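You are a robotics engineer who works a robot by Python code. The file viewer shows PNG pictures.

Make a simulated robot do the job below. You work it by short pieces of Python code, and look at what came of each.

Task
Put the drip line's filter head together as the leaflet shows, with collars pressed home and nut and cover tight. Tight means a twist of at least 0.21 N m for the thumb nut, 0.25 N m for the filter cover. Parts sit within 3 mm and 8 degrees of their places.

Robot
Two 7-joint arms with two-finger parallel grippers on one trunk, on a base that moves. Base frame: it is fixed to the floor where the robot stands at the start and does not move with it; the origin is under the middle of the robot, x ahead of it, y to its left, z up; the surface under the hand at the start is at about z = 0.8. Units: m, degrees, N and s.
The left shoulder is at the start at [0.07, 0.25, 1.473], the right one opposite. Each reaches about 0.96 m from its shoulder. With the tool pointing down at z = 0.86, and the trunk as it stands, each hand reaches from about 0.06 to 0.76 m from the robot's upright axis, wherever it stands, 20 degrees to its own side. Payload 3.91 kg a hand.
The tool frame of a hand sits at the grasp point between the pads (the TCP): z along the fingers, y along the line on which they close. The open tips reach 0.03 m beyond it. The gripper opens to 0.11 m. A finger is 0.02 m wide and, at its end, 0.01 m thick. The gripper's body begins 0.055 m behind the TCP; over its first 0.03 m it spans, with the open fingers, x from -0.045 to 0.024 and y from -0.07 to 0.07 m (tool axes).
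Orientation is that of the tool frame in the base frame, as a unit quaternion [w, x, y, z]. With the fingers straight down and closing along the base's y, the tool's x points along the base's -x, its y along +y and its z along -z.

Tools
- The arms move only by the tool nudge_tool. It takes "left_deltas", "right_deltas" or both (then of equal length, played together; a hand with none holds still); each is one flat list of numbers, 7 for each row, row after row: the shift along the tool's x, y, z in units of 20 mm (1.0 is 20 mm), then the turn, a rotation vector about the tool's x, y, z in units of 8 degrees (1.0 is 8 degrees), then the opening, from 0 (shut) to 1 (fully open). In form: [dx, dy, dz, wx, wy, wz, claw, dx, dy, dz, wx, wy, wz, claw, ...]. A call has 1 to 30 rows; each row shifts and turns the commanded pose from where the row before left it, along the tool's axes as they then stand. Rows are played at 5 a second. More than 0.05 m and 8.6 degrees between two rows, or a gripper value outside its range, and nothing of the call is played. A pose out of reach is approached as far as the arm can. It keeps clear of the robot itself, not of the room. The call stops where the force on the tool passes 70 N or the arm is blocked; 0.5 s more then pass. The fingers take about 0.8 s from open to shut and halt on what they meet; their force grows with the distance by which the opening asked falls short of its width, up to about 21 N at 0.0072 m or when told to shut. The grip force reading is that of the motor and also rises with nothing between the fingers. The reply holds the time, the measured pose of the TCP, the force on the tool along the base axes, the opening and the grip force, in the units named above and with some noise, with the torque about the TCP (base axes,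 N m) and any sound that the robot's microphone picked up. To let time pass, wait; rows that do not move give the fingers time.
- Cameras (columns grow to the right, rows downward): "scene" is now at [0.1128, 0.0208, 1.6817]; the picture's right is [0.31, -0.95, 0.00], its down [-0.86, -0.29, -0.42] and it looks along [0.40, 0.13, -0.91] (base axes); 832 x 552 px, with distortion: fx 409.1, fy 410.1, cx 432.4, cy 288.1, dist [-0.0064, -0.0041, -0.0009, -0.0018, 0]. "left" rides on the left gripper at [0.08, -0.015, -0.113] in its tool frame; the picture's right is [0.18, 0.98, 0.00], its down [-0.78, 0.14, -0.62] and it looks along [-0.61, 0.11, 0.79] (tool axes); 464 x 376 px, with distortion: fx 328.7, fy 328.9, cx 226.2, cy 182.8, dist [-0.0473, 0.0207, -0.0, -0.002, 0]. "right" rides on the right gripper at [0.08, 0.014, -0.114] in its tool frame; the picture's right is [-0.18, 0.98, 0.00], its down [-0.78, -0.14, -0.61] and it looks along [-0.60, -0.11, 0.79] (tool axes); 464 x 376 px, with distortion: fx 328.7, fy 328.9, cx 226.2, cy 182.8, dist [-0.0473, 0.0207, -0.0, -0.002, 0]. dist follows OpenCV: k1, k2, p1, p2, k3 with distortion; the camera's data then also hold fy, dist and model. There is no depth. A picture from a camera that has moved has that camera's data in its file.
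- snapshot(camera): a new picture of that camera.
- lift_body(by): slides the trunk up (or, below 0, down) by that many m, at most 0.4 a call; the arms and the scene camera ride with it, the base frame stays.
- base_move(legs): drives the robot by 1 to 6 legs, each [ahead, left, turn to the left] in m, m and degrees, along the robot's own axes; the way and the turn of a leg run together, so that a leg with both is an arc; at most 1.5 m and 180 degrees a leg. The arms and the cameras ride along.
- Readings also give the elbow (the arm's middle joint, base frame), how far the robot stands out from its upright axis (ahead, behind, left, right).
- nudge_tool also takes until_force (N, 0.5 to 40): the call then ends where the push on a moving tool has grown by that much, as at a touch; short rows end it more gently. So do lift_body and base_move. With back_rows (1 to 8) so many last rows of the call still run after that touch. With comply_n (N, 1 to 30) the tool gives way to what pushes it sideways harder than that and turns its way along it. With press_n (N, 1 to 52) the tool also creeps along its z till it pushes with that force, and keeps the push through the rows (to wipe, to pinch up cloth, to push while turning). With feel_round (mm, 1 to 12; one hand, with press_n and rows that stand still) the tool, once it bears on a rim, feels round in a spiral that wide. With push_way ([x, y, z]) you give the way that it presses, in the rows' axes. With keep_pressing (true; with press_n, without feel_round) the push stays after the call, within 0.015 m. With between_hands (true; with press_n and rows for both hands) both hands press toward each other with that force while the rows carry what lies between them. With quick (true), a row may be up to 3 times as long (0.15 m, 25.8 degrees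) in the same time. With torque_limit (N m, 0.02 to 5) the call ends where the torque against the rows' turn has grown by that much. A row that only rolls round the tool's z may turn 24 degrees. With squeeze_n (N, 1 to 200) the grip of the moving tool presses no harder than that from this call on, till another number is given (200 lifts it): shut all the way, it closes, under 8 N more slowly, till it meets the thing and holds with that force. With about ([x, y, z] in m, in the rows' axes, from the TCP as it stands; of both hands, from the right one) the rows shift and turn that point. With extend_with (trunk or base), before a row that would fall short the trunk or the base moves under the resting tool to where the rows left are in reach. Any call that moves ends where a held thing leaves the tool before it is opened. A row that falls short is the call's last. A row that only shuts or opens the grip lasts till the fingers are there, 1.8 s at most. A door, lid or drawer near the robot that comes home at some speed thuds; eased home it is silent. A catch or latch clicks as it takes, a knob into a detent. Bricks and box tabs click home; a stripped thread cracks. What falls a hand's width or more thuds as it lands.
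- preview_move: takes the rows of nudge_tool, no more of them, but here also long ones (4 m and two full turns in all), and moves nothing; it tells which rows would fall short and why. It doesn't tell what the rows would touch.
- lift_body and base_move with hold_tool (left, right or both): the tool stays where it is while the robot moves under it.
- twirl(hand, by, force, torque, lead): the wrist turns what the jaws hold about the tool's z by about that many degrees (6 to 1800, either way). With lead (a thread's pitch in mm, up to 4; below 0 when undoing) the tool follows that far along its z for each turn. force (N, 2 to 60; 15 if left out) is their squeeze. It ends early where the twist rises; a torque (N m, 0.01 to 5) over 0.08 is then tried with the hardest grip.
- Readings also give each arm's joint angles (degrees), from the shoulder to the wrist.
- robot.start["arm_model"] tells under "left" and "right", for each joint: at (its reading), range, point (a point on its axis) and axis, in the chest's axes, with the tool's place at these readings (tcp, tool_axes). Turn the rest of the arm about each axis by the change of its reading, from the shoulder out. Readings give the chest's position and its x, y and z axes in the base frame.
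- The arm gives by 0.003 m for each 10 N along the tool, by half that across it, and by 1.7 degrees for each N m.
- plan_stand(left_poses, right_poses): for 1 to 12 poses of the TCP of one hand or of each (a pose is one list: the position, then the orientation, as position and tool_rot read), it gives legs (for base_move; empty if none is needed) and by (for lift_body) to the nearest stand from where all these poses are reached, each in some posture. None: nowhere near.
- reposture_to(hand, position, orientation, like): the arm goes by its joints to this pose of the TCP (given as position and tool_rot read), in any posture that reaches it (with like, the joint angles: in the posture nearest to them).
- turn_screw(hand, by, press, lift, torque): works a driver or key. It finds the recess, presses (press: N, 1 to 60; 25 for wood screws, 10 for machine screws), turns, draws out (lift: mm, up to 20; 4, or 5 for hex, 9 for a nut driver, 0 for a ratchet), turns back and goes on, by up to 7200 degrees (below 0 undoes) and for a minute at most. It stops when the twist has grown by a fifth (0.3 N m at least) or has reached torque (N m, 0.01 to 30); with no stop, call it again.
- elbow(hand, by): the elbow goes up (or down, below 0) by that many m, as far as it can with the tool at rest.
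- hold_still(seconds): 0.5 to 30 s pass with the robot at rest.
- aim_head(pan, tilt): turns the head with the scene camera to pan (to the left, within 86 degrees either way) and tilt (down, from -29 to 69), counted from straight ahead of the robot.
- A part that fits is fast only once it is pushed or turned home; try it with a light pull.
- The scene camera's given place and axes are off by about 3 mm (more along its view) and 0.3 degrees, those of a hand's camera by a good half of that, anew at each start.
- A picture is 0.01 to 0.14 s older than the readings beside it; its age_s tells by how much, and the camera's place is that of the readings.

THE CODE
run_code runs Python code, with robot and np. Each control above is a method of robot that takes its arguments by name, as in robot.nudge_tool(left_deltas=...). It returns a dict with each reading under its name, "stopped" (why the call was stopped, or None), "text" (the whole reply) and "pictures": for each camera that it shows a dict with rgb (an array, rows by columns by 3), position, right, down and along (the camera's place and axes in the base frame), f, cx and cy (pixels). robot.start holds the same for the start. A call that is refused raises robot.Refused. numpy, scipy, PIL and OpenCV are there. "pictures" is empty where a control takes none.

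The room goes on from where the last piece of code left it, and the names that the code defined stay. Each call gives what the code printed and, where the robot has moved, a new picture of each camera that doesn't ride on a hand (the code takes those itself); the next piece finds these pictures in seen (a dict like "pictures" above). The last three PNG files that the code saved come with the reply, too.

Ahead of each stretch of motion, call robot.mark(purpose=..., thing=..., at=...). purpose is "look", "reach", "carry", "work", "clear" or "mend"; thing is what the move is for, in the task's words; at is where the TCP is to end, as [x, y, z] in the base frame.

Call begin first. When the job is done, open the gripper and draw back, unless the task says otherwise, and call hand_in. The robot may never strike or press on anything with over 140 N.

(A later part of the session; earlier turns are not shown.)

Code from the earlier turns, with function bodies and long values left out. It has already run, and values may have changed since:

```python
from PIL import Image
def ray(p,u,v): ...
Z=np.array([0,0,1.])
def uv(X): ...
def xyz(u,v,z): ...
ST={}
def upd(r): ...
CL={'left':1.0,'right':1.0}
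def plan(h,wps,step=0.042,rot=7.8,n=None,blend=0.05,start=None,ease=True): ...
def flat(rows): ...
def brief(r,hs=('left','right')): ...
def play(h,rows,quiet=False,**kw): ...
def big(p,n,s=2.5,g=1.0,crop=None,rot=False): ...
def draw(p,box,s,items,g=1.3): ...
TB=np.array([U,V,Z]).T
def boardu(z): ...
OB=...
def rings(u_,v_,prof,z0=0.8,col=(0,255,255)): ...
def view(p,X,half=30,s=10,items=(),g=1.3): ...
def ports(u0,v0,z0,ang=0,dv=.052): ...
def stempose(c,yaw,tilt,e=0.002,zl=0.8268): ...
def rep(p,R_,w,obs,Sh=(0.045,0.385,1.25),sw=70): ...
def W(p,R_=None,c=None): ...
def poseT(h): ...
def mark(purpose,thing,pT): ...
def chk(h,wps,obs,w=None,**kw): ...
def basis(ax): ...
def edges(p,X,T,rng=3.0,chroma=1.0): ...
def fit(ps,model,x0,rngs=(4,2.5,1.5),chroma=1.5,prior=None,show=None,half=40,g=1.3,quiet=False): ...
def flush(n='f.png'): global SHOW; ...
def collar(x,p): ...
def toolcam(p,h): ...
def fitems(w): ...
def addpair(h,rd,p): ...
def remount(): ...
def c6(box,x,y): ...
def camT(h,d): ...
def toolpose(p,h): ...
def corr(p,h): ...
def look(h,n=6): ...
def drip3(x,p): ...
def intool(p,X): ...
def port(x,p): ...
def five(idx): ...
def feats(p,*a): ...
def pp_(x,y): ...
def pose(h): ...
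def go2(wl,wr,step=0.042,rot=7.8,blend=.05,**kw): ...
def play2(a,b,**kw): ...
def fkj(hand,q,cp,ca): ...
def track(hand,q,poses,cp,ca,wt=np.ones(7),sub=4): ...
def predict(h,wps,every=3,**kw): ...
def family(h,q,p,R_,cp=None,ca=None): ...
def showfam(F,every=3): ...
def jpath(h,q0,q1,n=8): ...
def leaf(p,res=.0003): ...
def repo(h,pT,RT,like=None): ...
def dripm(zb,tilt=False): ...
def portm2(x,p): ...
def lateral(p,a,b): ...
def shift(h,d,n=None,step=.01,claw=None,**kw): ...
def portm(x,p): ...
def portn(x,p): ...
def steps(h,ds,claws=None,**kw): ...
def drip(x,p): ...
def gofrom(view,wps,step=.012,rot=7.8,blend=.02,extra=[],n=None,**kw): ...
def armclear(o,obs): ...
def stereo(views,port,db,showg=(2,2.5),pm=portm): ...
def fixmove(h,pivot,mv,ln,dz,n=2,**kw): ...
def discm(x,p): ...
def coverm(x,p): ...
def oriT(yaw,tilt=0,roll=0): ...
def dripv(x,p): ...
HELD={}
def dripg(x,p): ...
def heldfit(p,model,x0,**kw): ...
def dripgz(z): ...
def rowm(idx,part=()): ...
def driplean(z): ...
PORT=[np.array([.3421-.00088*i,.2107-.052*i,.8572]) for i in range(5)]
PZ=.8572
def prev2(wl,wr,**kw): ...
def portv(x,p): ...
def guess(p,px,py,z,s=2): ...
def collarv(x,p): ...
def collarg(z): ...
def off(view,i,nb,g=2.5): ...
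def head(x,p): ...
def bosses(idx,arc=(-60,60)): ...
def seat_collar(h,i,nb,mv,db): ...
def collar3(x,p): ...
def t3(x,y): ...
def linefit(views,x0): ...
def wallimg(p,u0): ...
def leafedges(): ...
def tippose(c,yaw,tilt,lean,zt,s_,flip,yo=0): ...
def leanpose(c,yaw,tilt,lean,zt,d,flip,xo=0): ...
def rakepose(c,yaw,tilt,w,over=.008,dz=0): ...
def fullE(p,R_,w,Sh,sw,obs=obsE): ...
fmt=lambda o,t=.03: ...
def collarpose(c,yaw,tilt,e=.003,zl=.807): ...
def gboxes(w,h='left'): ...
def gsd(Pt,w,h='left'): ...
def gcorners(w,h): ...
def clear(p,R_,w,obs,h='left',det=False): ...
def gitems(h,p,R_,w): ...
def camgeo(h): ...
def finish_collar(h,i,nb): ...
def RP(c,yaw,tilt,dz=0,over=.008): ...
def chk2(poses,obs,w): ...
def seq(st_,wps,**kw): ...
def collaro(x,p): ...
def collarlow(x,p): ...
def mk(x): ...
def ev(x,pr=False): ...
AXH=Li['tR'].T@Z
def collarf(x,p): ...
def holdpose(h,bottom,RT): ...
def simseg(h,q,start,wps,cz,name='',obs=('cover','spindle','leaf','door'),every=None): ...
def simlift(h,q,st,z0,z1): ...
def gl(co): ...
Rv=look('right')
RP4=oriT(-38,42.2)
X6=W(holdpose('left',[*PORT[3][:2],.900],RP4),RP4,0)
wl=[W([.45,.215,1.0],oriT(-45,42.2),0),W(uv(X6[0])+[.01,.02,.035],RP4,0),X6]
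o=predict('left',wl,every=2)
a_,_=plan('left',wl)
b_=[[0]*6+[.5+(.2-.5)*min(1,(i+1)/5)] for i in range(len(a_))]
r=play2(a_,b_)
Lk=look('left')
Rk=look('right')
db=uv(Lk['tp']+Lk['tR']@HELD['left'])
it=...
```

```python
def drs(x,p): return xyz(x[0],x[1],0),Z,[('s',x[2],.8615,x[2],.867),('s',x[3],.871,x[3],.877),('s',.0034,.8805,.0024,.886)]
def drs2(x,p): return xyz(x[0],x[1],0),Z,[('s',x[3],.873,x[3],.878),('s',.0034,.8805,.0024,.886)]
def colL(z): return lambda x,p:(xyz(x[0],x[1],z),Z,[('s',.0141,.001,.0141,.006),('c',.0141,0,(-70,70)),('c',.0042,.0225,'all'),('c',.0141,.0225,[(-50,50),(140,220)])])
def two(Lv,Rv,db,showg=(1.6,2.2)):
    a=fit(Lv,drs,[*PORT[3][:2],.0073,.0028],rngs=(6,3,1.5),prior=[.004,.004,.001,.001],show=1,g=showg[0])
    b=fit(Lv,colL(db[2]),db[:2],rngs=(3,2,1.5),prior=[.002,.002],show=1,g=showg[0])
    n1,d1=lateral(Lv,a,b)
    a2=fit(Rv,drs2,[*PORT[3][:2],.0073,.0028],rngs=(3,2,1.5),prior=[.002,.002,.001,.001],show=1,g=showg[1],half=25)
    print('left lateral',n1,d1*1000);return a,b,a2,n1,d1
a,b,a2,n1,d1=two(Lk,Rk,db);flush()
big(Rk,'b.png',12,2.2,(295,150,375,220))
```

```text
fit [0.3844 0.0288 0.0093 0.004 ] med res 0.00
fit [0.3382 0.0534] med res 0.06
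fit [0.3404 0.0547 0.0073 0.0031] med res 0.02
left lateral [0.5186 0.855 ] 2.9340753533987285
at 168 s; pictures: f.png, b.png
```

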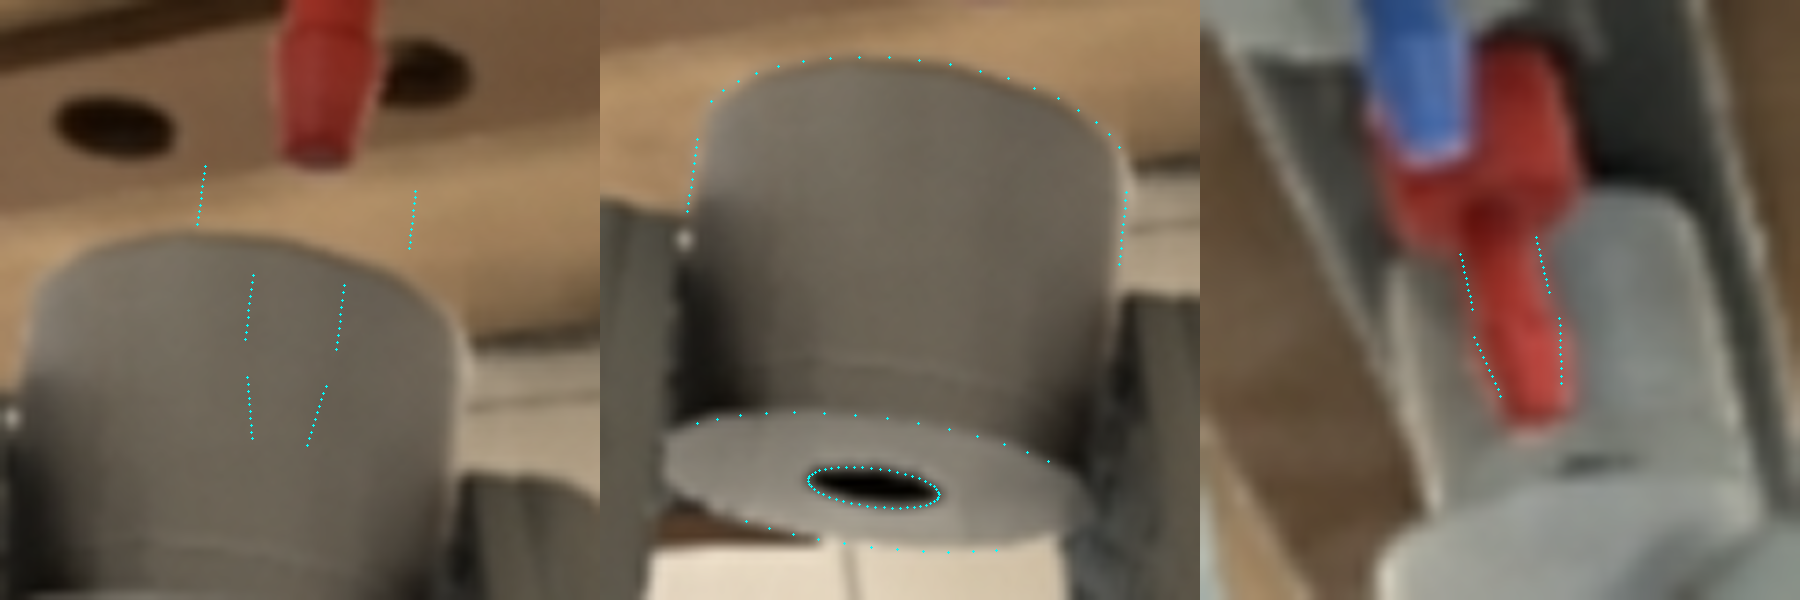

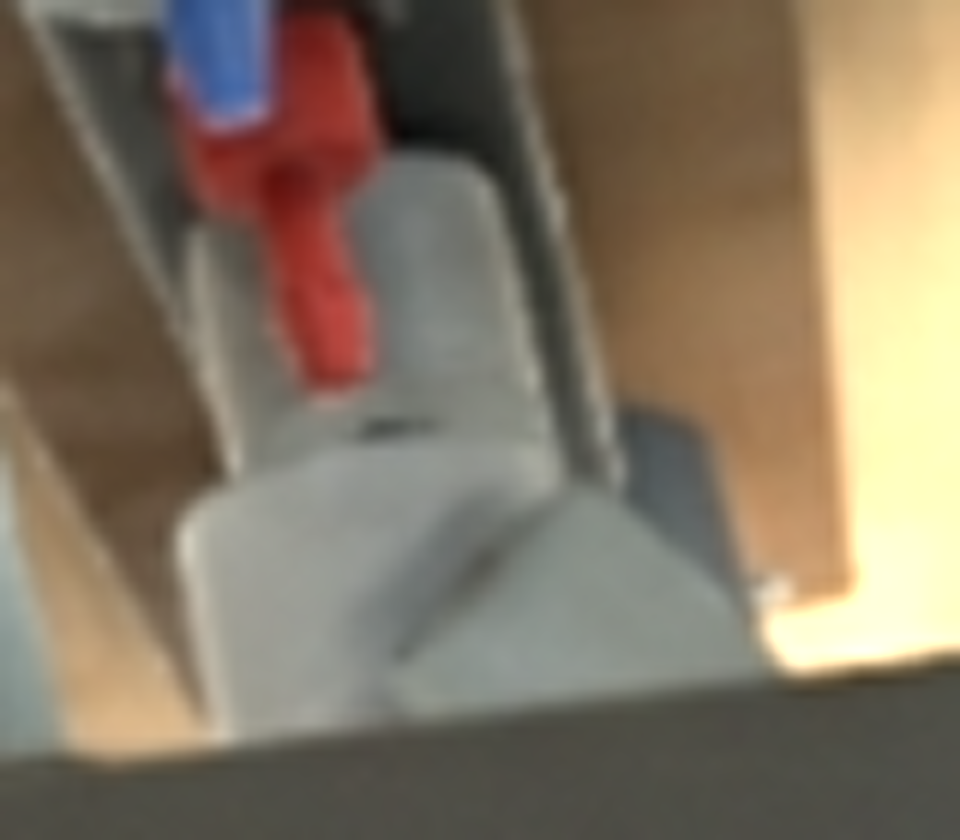

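```python
def nvec(p,c):
    d=np.array(c[:2])-uv(np.array(p['position']))[:2];return np.array([-d[1],d[0]])/np.linalg.norm(d)
def latfit(p,c,z,spec,x0=(0,),**kw):
    n=nvec(p,c)
    x=fit(p,lambda x,p_:(xyz(c[0]+n[0]*x[0],c[1]+n[1]*x[0],z),Z,spec(x)),list(x0),**kw);return n,x
sp_d=lambda x:[('s',x[1],.8615,x[1],.867),('s',x[2],.871,x[2],.877),('s',.0034,.8805,.0024,.886)]
n1,xa=latfit(Lk,PORT[3],0,sp_d,(0,.0073,.0028),rngs=(6,3,1.5),show=1,g=1.6)
n1b,xb=latfit(Lk,db,db[2],lambda x:[('s',x[1],.001,x[1],.006),('c',.0042,.0225,'all')],(0,.0141),show=1,g=1.6)
print('left',n1,(n1@(PORT[3][:2]-db[:2])+xa[0]-xb[0])*1000)
n2,xa2=latfit(Rk,PORT[3],0,lambda x:[('s',x[1],.862,x[1],.867),('s',x[2],.873,x[2],.878),('s',.0036,.8805,.0026,.886)],(0,.0073,.003),show=1,g=2.2,half=25)
_,x5=latfit(Rk,PORT[4],.8485,lambda x:[('s',x[1],.003,x[1],.02)],(0,.0141),show=1,g=2.2,half=25)
_,x3=latfit(Rk,PORT[2],.8485,lambda x:[('s',x[1],.003,x[1],.02)],(0,.0141),show=1,g=2.2,half=25)
flush()
```

```text
fit [0.0012 0.007  0.0029] med res 0.04
fit [-0.0003  0.0137] med res 0.03
left [0.5255 0.8508] 2.9577171798232764
fit [-0.0008  0.0076  0.003 ] med res 0.06
fit [-0.0006  0.0143] med res 0.04
fit [-0.0008  0.0149] med res 0.10
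at 168 s; pictures: f.png
```

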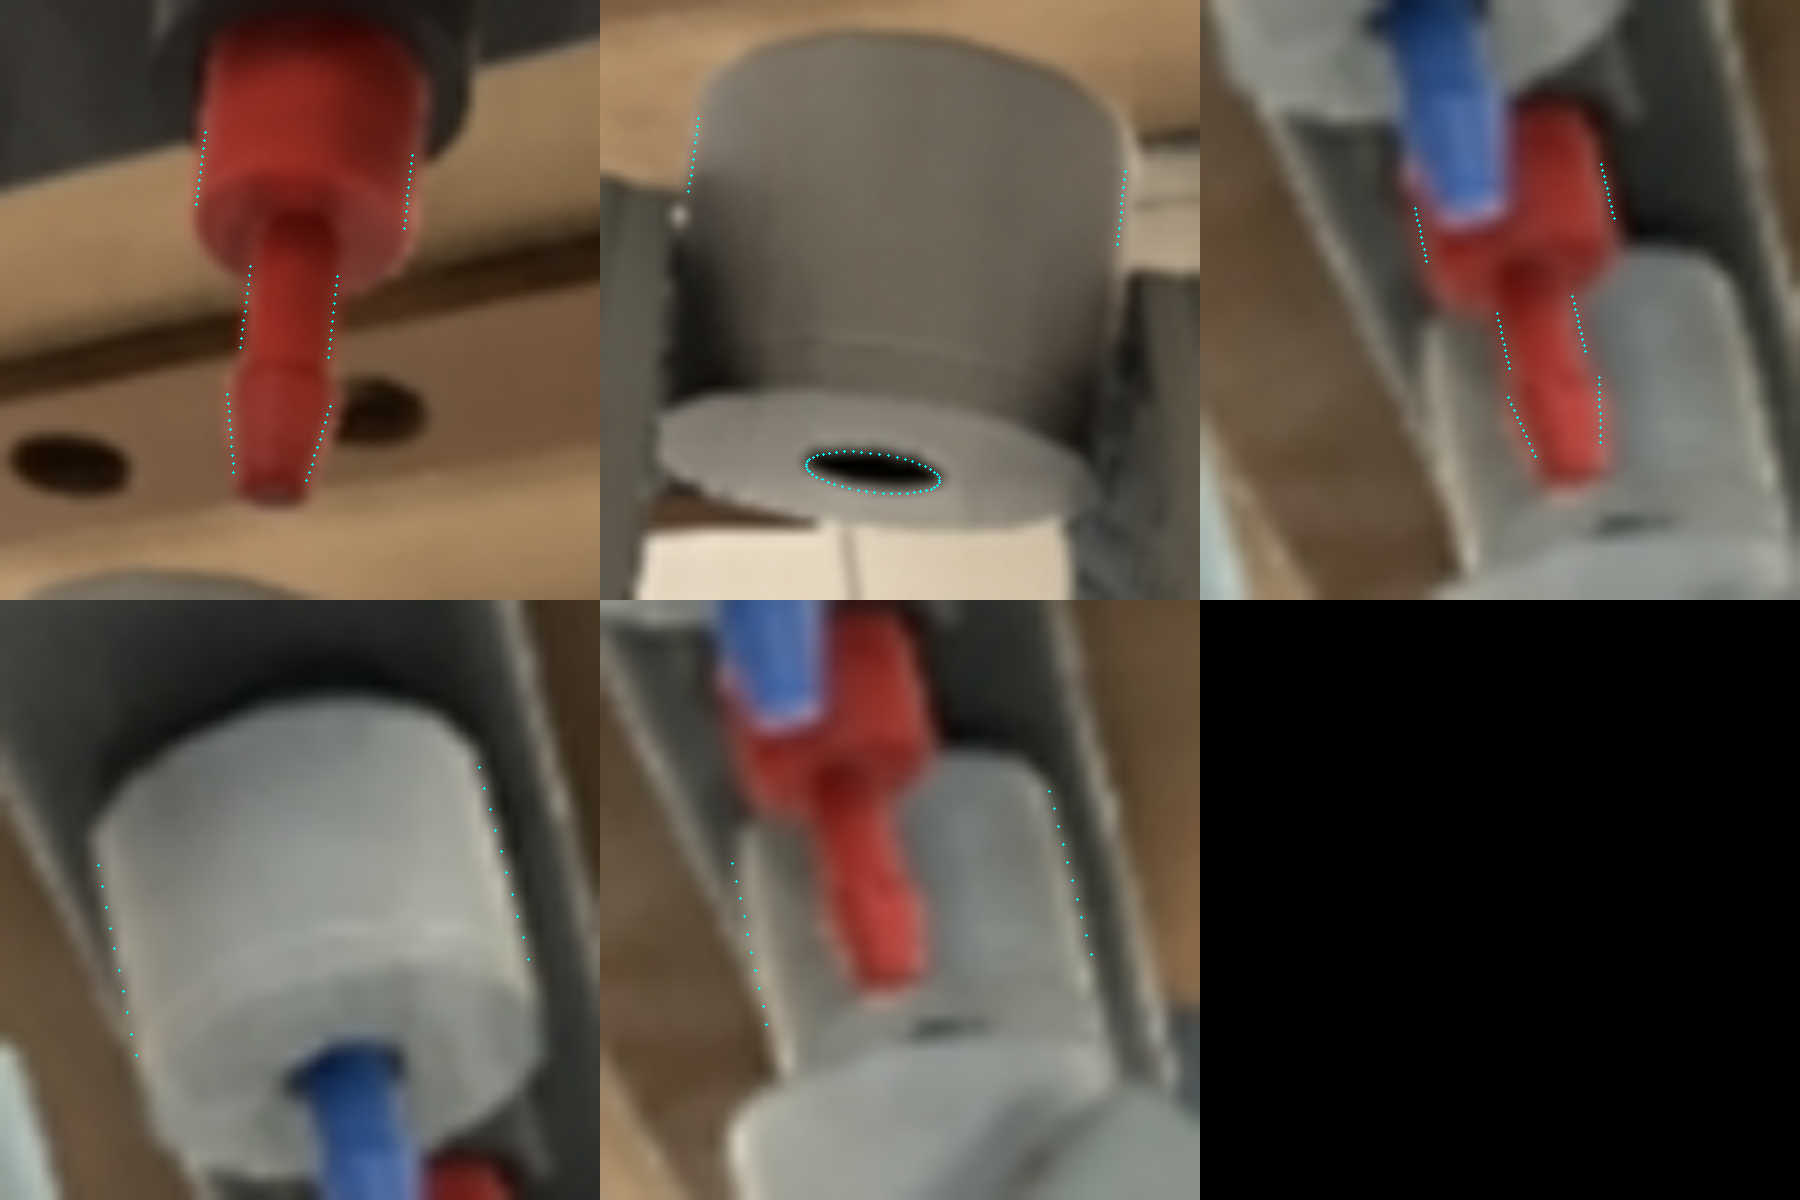

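```python
def raylat(p,px,py,c):
    "lateral position (along nvec) of the pixel's ray at the range of c, and its height there"
    n=nvec(p,c);o=uv(np.array(p['position']));d=uv(ray(p,px,py));f_=np.array([n[1],-n[0]])
    t=f_@(np.array(c[:2])-o[:2])/(f_@d[:2]);X=o+t*d;return n@(X[:2]-c[:2]),X[2]
cv_=lambda x,y,box=(295,150),s=12:((x+.5)/s-.5+box[0],(y+.5)/s-.5+box[1])
for pt in [(178,550),(190,640),(210,720),(562,470),(330,385),(183,260),(215,420),(503,200),(545,380)]: print(pt,np.round(raylat(Rk,*cv_(*pt),PORT[3]),4))
print(n2)
```

```text
(178, 550) [-0.0157  0.8997]
(190, 640) [-0.0162  0.9073]
(210, 720) [-0.0159  0.9141]
(562, 470) [0.0141 0.8997]
(330, 385) [-0.0015  0.8887]
(183, 260) [-0.0106  0.8752]
(215, 420) [-0.0108  0.8895]
(503, 200) [0.0147 0.8762]
(545, 380) [0.0145 0.8921]
[-0.9974  0.0716]
at 168 s; pictures: none, as the robot has not moved
```

```python
r=steps('left',[[.0002,.0031,-.006],[0,0,-.010],[0,0,-.008],[0,0,-.0035]])
def meas(Lv,Rv):
    db=uv(Lv['tp']+Lv['tR']@HELD['left']);print('bottom',db,'axis',TB.T@Lv['tR']@AXH)
    it=rings(*db[:2],[(.0141,0),(.0141,.0225)],z0=db[2])+rings(*PORT[3][:2],[(.011,PZ),(.011,.846)],z0=0,col=(255,255,0))
    Image.fromarray(draw(Lv,(100,0,364,220),4,it,2)).save('a.png');big(Rv,'b.png',12,2.2,(285,130,365,210));return db
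Lk=look('left');Rk=look('right');db=meas(Lk,Rk)
```

```text
t=168.8 stopped=None
 left uvz=[0.327 0.066 0.909] tilt=42.1 F=[1.0, -0.4, 0.2] T=[-0.01, 0.0, -0.02] w=0.0277 g=21.0 q=[22.5, 21.0, -83.3, 116.2, -7.4, -69.5, 52.0]
  | left joints allow a turn about the tool's z of: [300.0, -150.0]
bottom [0.3386 0.0568 0.8736] axis [-0.0012 -0.0028  1.    ]
at 169 s; pictures: scene, a.png, b.png
```

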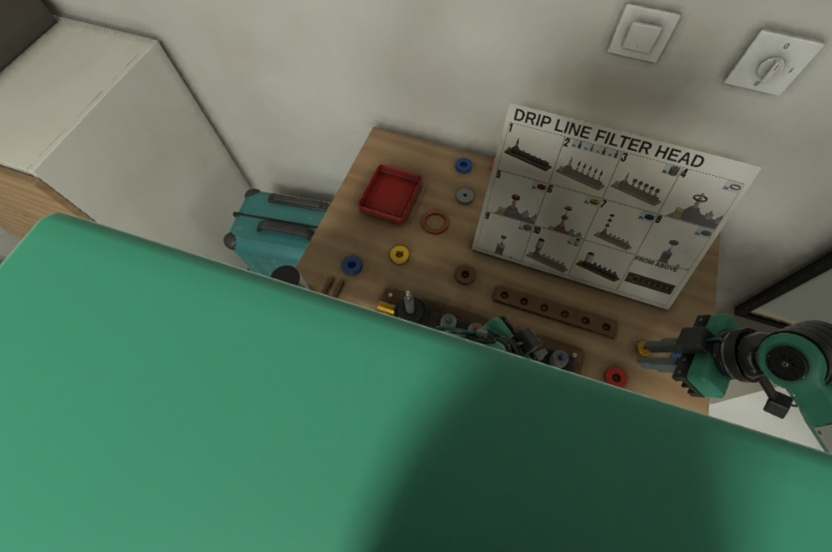

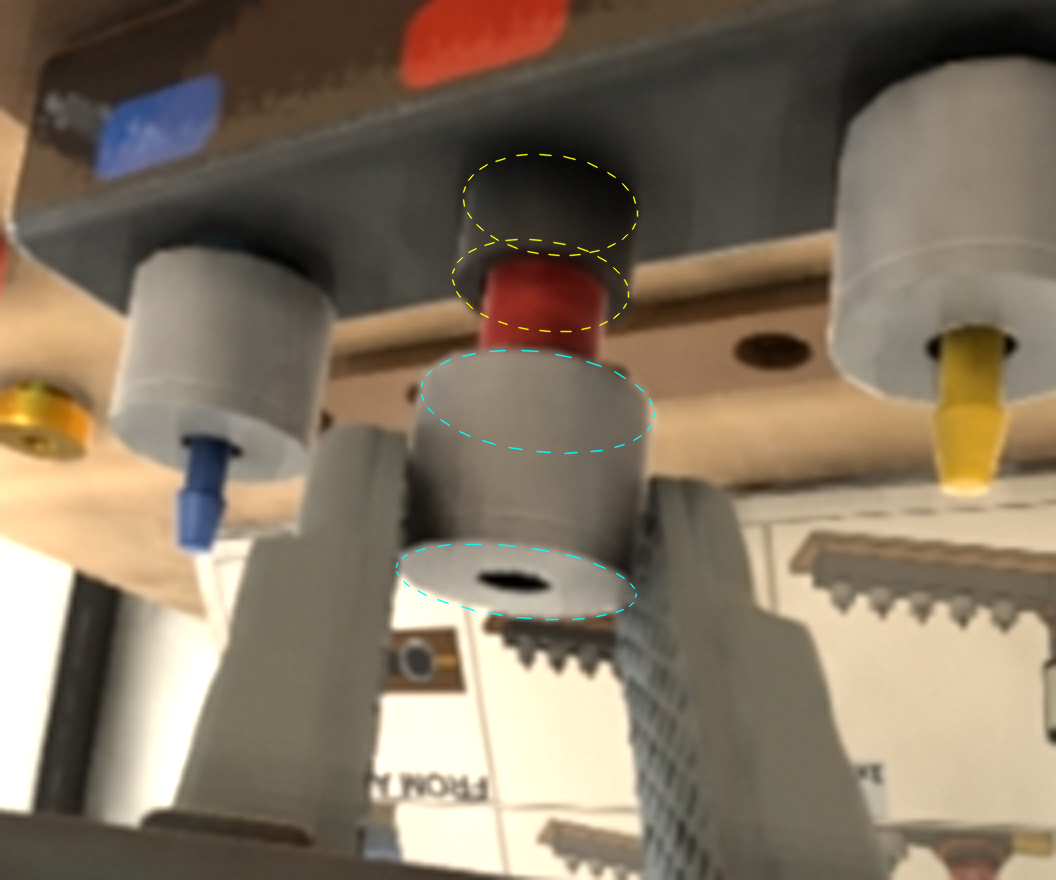

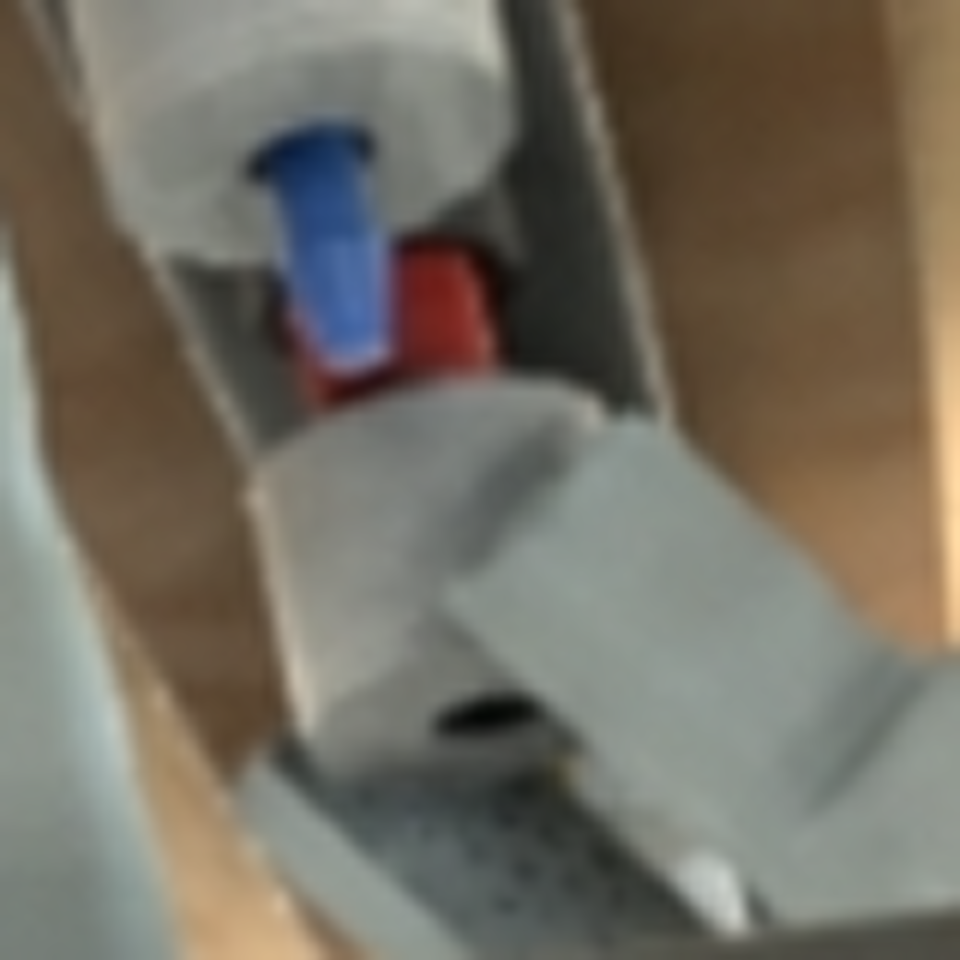

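```python
n1,xa=latfit(Lk,PORT[3],0,lambda x:[('s',x[1],.8595,x[1],.866)],(0,.0073),rngs=(4,2,1.5),show=1,g=1.8)
n1b,xb=latfit(Lk,db,db[2],lambda x:[('s',x[1],.001,x[1],.006),('c',.0042,.0225,'all')],(0,.0141),show=1,g=1.6)
print('left',n1,(n1@(PORT[3][:2]-db[:2])+xa[0]-xb[0])*1000)
for pt in [(250,490),(270,590),(293,700),(612,415),(490,716),(298,375),(497,320)]: print(pt,np.round(raylat(Rk,*cv_(*pt,box=(285,130)),PORT[3]),4))
_,x5=latfit(Rk,PORT[4],.8485,lambda x:[('s',x[1],.003,x[1],.02)],(0,.0141),show=1,g=2.2,half=25)
flush()
```

```text
fit [0.0005 0.0072] med res 0.07
fit [-0.0004  0.014 ] med res 0.02
left [0.5424 0.8401] -0.42737407612873496
(250, 490) [-0.0147  0.8732]
(270, 590) [-0.0147  0.8823]
(293, 700) [-0.0147  0.8921]
(612, 415) [0.0143 0.8738]
(490, 716) [-0.0001  0.8969]
(298, 375) [-0.009  0.864]
(497, 320) [0.0074 0.8632]
fit [-0.0006  0.0144] med res 0.05
at 169 s; pictures: f.png
```

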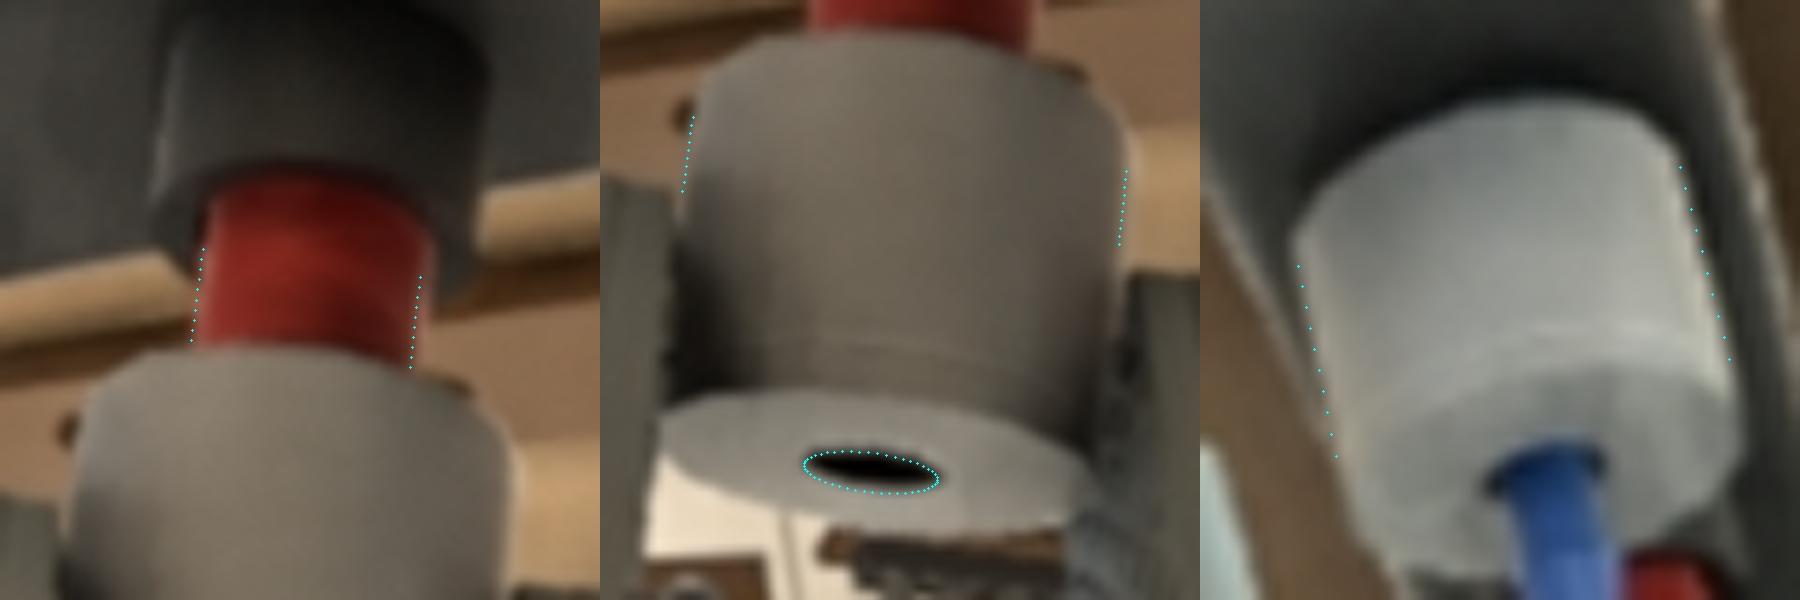

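```python
mark('work','press the collar home on port 4',uv(Lk['tp'])+[0,0,.8485-db[2]])
n=int((db[2]-.0015-.842)/.003)+1
r=steps('left',[[.0005,-.0006,-.0015]]+[[0,0,-.003]]*n,until_force=13)
Lk=look('left');Rk=look('right');db=meas(Lk,Rk)
```

```text
t=171.7 stopped=stopped in row 12 (left hand): the force on the tool changed by as much as was asked; the commanded pose now lies on the row's line, as far along as the tool got
 left uvz=[0.3269 0.0651 0.886 ] tilt=42.6 F=[1.4, -3.9, -0.4] T=[-0.03, -0.17, -0.04] w=0.0273 g=21.0 q=[20.9, 21.2, -83.2, 113.0, -9.4, -65.4, 52.8]
  | left joints allow a turn about the tool's z of: [300.0, -150.0]
  | heard: snap
  | stopped in row 12 (left hand): the force on the tool changed by as much as was asked; the commanded pose now lies on the row's line, as far along as the tool got
bottom [0.3397 0.0565 0.8508] axis [-0.0025  0.0073  1.    ]
at 172 s; pictures: scene, a.png, b.png
```

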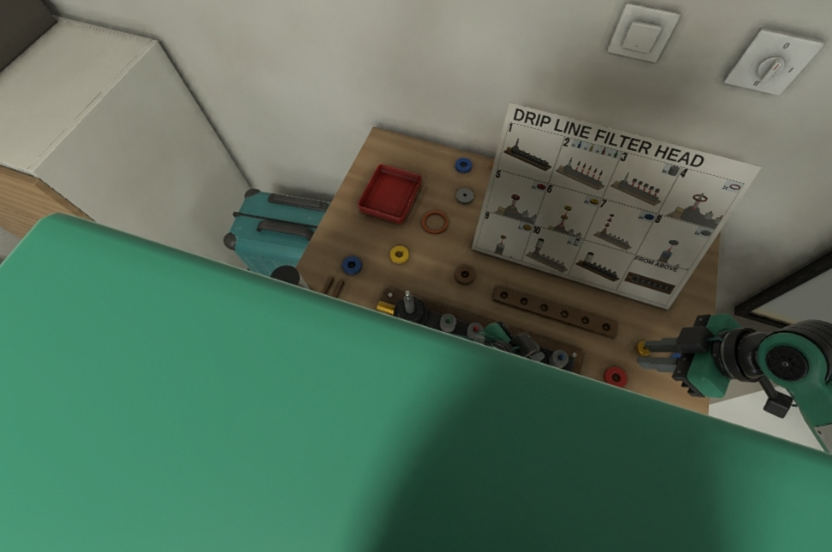

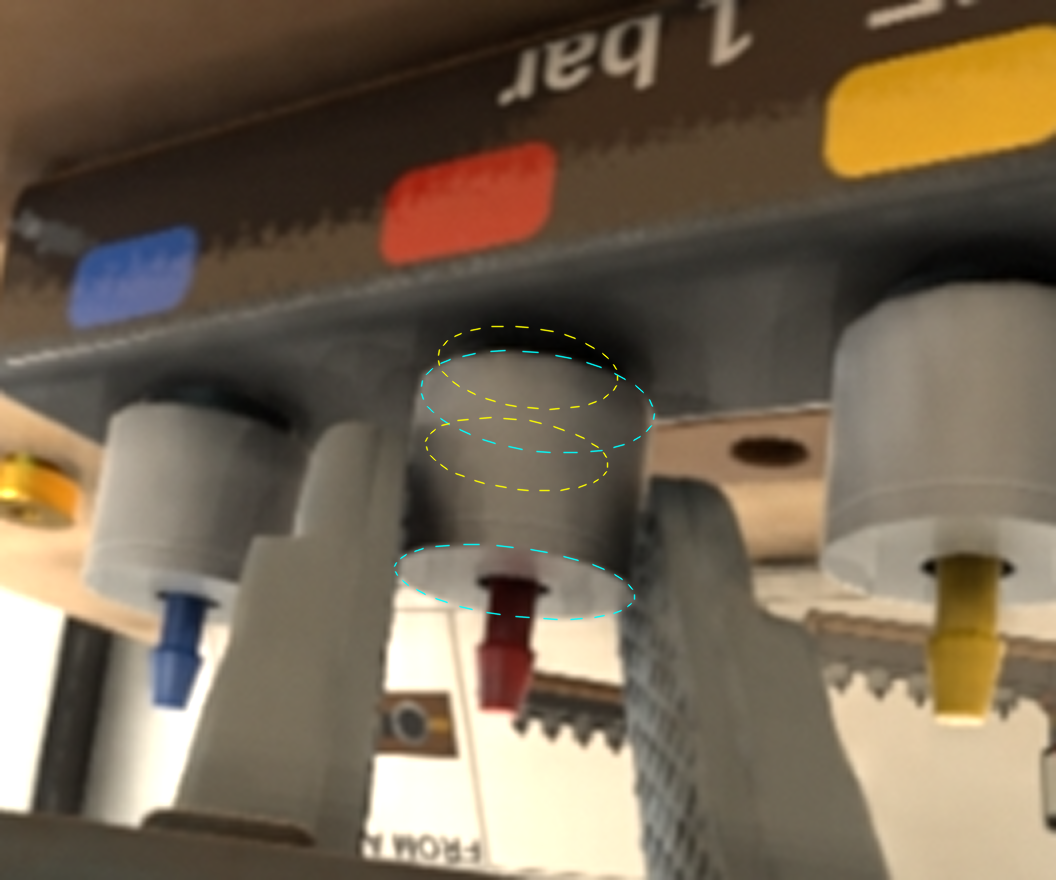

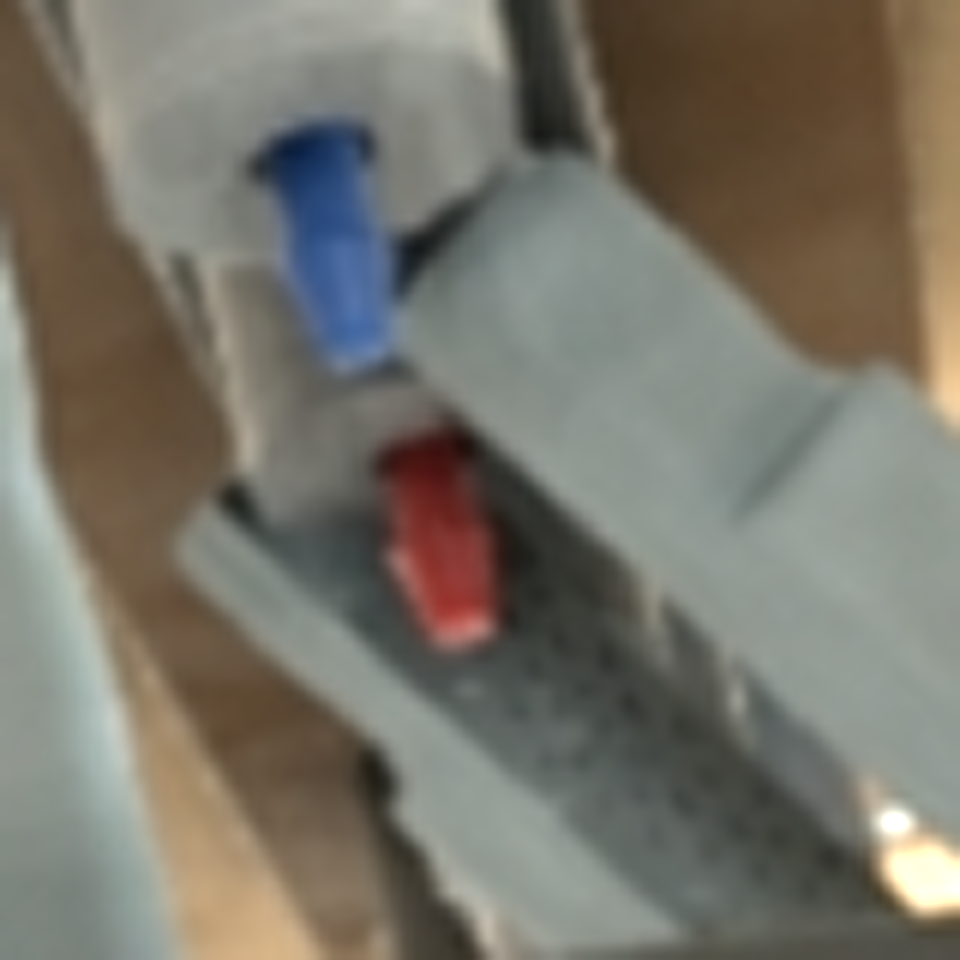

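```python
for i in (2,3,4):
    n_=nvec(Lk,PORT[i])
    x=fit(Lk,lambda x,p:(xyz(PORT[i][0]+n_[0]*x[0],PORT[i][1]+n_[1]*x[0],x[1]),Z,[('c',.0141,0,(-60,60)),('c',.0141,.0225,[(-55,55)])]),[0,.8495],rngs=(4,2,1.5),show=1,g=2)
    x=fit(Lk,lambda x,p:(xyz(PORT[i][0]+n_[0]*x[0],PORT[i][1]+n_[1]*x[0],x[1]),Z,[('c',.002,0,'far'),('s',.0034,-.0065,.0024,-.001)]),[0,.8885],rngs=(4,2,1.5),show=1,g=2,half=20)
flush()
```

```text
fit [0.0013 0.8508] med res 0.09
fit [0.0008 0.8879] med res 0.00
fit [0.0014 0.8506] med res 0.07
fit [0.0009 0.888 ] med res 0.00
fit [0.0014 0.8505] med res 0.10
fit [0.0015 0.8882] med res 0.03
at 172 s; pictures: f.png
```

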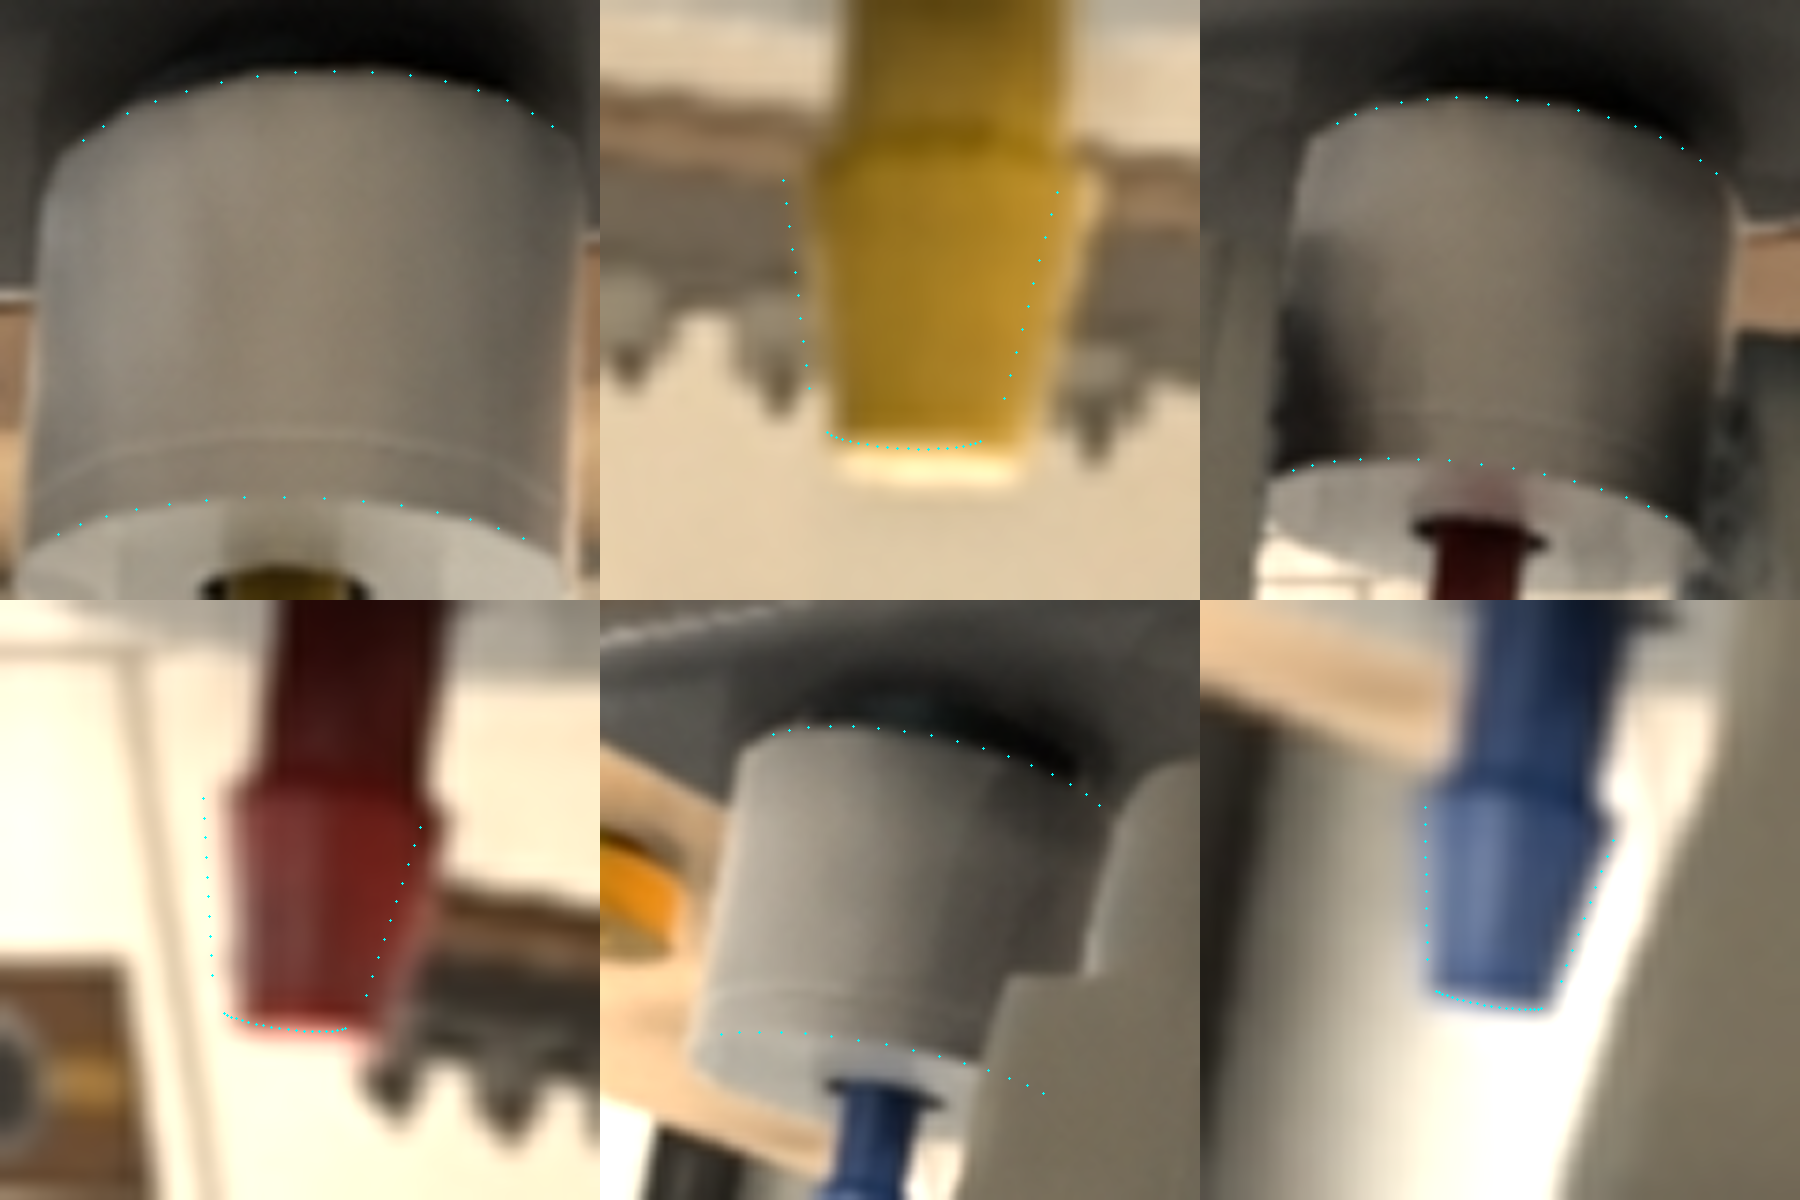

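```python
PARTS=dict(oring=(.579,.316),red=(.353,-.118),y1=(.474,.362),y2=(.307,-.243),b1=(.417,.447),b2=(.7555,.305),b3=(.418,-.233),plate=(.672,.276),nut=(.430,-.164),cover=(.319,.525))
pl,Rl=poseT('left')
wl=[W(pl+[-.002,.002,.035],Rl,.38),W([.42,.18,.985],oriT(-40,24),.5),W([.545,.30,.93],oriT(-45,4),.64),W([*PARTS['oring'],.872],oriT(-45,0),.66)]
wr=[W([*PARTS['red'],.872],oriT(60,0),.52)]
CL['left']=.38
chk('left',wl,['spindle','plate']);o=predict('left',wl,every=3);armclear(o,['cover','spindle','leaf'])
o=predict('right',wr,every=3);armclear(o,['door'])
prev2(wl,wr);CL['left']=0
```

```text
clearance {'table': 42.0}
0 [ 22.  22. -83. 116.  -7. -68.  52.] elbow [0.188 0.514 1.023] wrist [0.225 0.147 1.048]
3 [ 34.  30. -74. 122.  22. -78.  42.] elbow [0.248 0.566 1.081] wrist [0.32  0.206 1.131]
6 [ 43.  35. -70. 111.  46. -80.  26.] elbow [0.28  0.601 1.133] wrist [0.437 0.265 1.144]
9 [ 49.  33. -71.  89.  56. -81.   6.] elbow [0.307 0.587 1.151] wrist [0.549 0.311 1.101]
11 [ 49.  29. -72.  78.  56. -79.   1.] elbow [0.317 0.565 1.143] wrist [0.579 0.316 1.062]
arm clearance {'cover': 79, 'spindle': 115, 'leaf': 92}
0 [ -4.  51. -22. 123.  58. -73. -36.] elbow [ 0.044 -0.423  1.115] wrist [ 0.342 -0.202  1.114]
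3 [  1.  44. -32. 120.  40. -87. -21.] elbow [ 0.068 -0.384  1.075] wrist [ 0.348 -0.141  1.08 ]
5 [  3.  40. -36. 117.  34. -93. -16.] elbow [ 0.077 -0.366  1.061] wrist [ 0.353 -0.118  1.062]
arm clearance {'door': 101}
12 every row is in reach
at 172 s; pictures: scene
```

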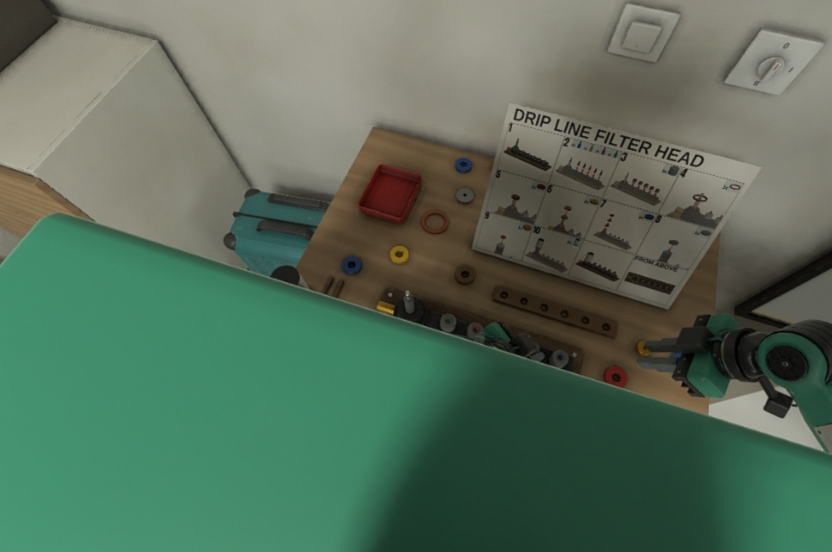

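```python
def cylpts(c,r,z0,z1,n=24,m=5): return np.array([[c[0]+r*np.cos(a),c[1]+r*np.sin(a),z] for a in np.linspace(0,2*np.pi,n,endpoint=False) for z in np.linspace(z0,z1,m)])
OB['ports']=np.vstack([np.vstack([cylpts(PORT[i]+[.0005,.0013,0],.0145,.85,.8735),cylpts(PORT[i]+[.0005,.0013,0],.0036,.873,.889,8)]) for i in range(5)])
OB['nb']=np.vstack([np.vstack([cylpts(PORT[i]+[.0005,.0013,0],.0145,.85,.8735),cylpts(PORT[i]+[.0005,.0013,0],.0036,.873,.889,8)]) for i in (2,4)])
for w_ in (.028,.035,.038,.042): print(w_,fmt(clear(pl,Rl,w_,['nb']),.05))
CL['left']=.32
wl=[W(pl+[-.001,.001,.03],Rl,.32),W([.42,.18,.985],oriT(-40,24),.5),W([.545,.30,.93],oriT(-45,4),.64),W([*PARTS['oring'],.872],oriT(-45,0),.66)]
chk('left',wl,['spindle','ports'],blend=.02)
mark('clear','collar on port 4',pl+[0,0,.03])
r=play('left',[[0]*6+[.32]])
print(r['left_gripper_width'])
```

```text
0.028 {'nb': 3.9}
0.035 {'nb': 3.8}
0.038 {'nb': 3.6}
0.042 {'nb': 1.7}
clearance {'table': 42.0, 'ports': 2.2}
t=173.1 stopped=None
 left uvz=[0.3268 0.0649 0.8863] tilt=42.5 F=[0.7, 0.4, 0.6] T=[0.0, -0.01, -0.02] w=0.0354 g=0.1 q=[20.9, 21.0, -83.2, 112.9, -9.4, -65.7, 52.7]
  | left_mean force: [-0.78, -0.32, -0.49]
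  | right_mean force: [0.18, 0.44, 0.03]
  | left joints allow a turn about the tool's z of: [300.0, -150.0]
0.0354
at 173 s; pictures: scene
```

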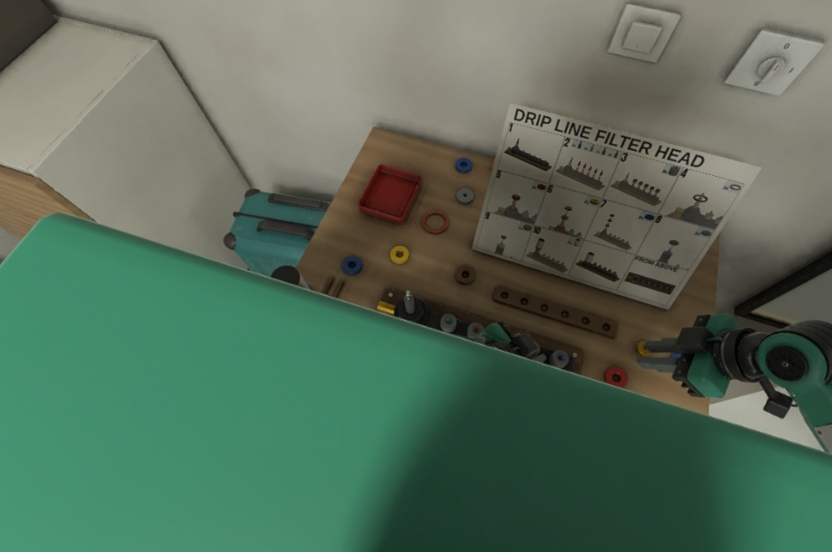

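```python
wl=[W(pl+[0,0,.052],Rl,.32),W([.42,.18,.99],oriT(-40,24),.5),W([.545,.30,.93],oriT(-45,4),.64),W([*PARTS['oring'],.872],oriT(-45,0),.66)]
_,ps=plan('left',wl,blend=.025,step=.036)
print([round(clear(TB.T@q,TB.T@Q,c*.11,['ports'])['ports']*1000) for q,Q,c in ps[:6]],[np.round(uv(q),3) for q,Q,c in ps[:3]])
mark('reach','O-ring (right hand: red disc)',[*PARTS['oring'],.831])
r=go2(wl,wr,step=.036,blend=.025)
Lo=look('left');Ro=look('right');big(Lo,'a.png',2,1.3);big(Ro,'b.png',2,1.5)
```

```text
[4, 22, 35, 49, 66, 84] [array([0.327, 0.065, 0.906]), array([0.333, 0.073, 0.939]), array([0.353, 0.098, 0.953])]
t=177.0 stopped=None
 left uvz=[0.5799 0.3189 0.8711] tilt=0.4 F=[-0.7, 0.0, 0.6] T=[0.03, -0.02, 0.01] w=0.0724 g=0.0 q=[48.2, 29.5, -71.0, 79.0, 55.2, -80.1, 1.3]
 right uvz=[ 0.3533 -0.1194  0.8729] tilt=0.1 F=[0.7, 0.1, -0.5] T=[0.03, -0.01, 0.02] w=0.0564 g=0.0 q=[2.6, 41.4, -35.5, 117.6, 34.2, -92.2, -16.2]
  | left joints allow a turn about the tool's z of: [180.0, -210.0]
  | right joints allow a turn about the tool's z of: [180.0, -180.0]
elbows [0.3155 0.5701 1.1367] [ 0.0785 -0.3652  1.0675]
at 177 s; pictures: scene, a.png, b.png
```

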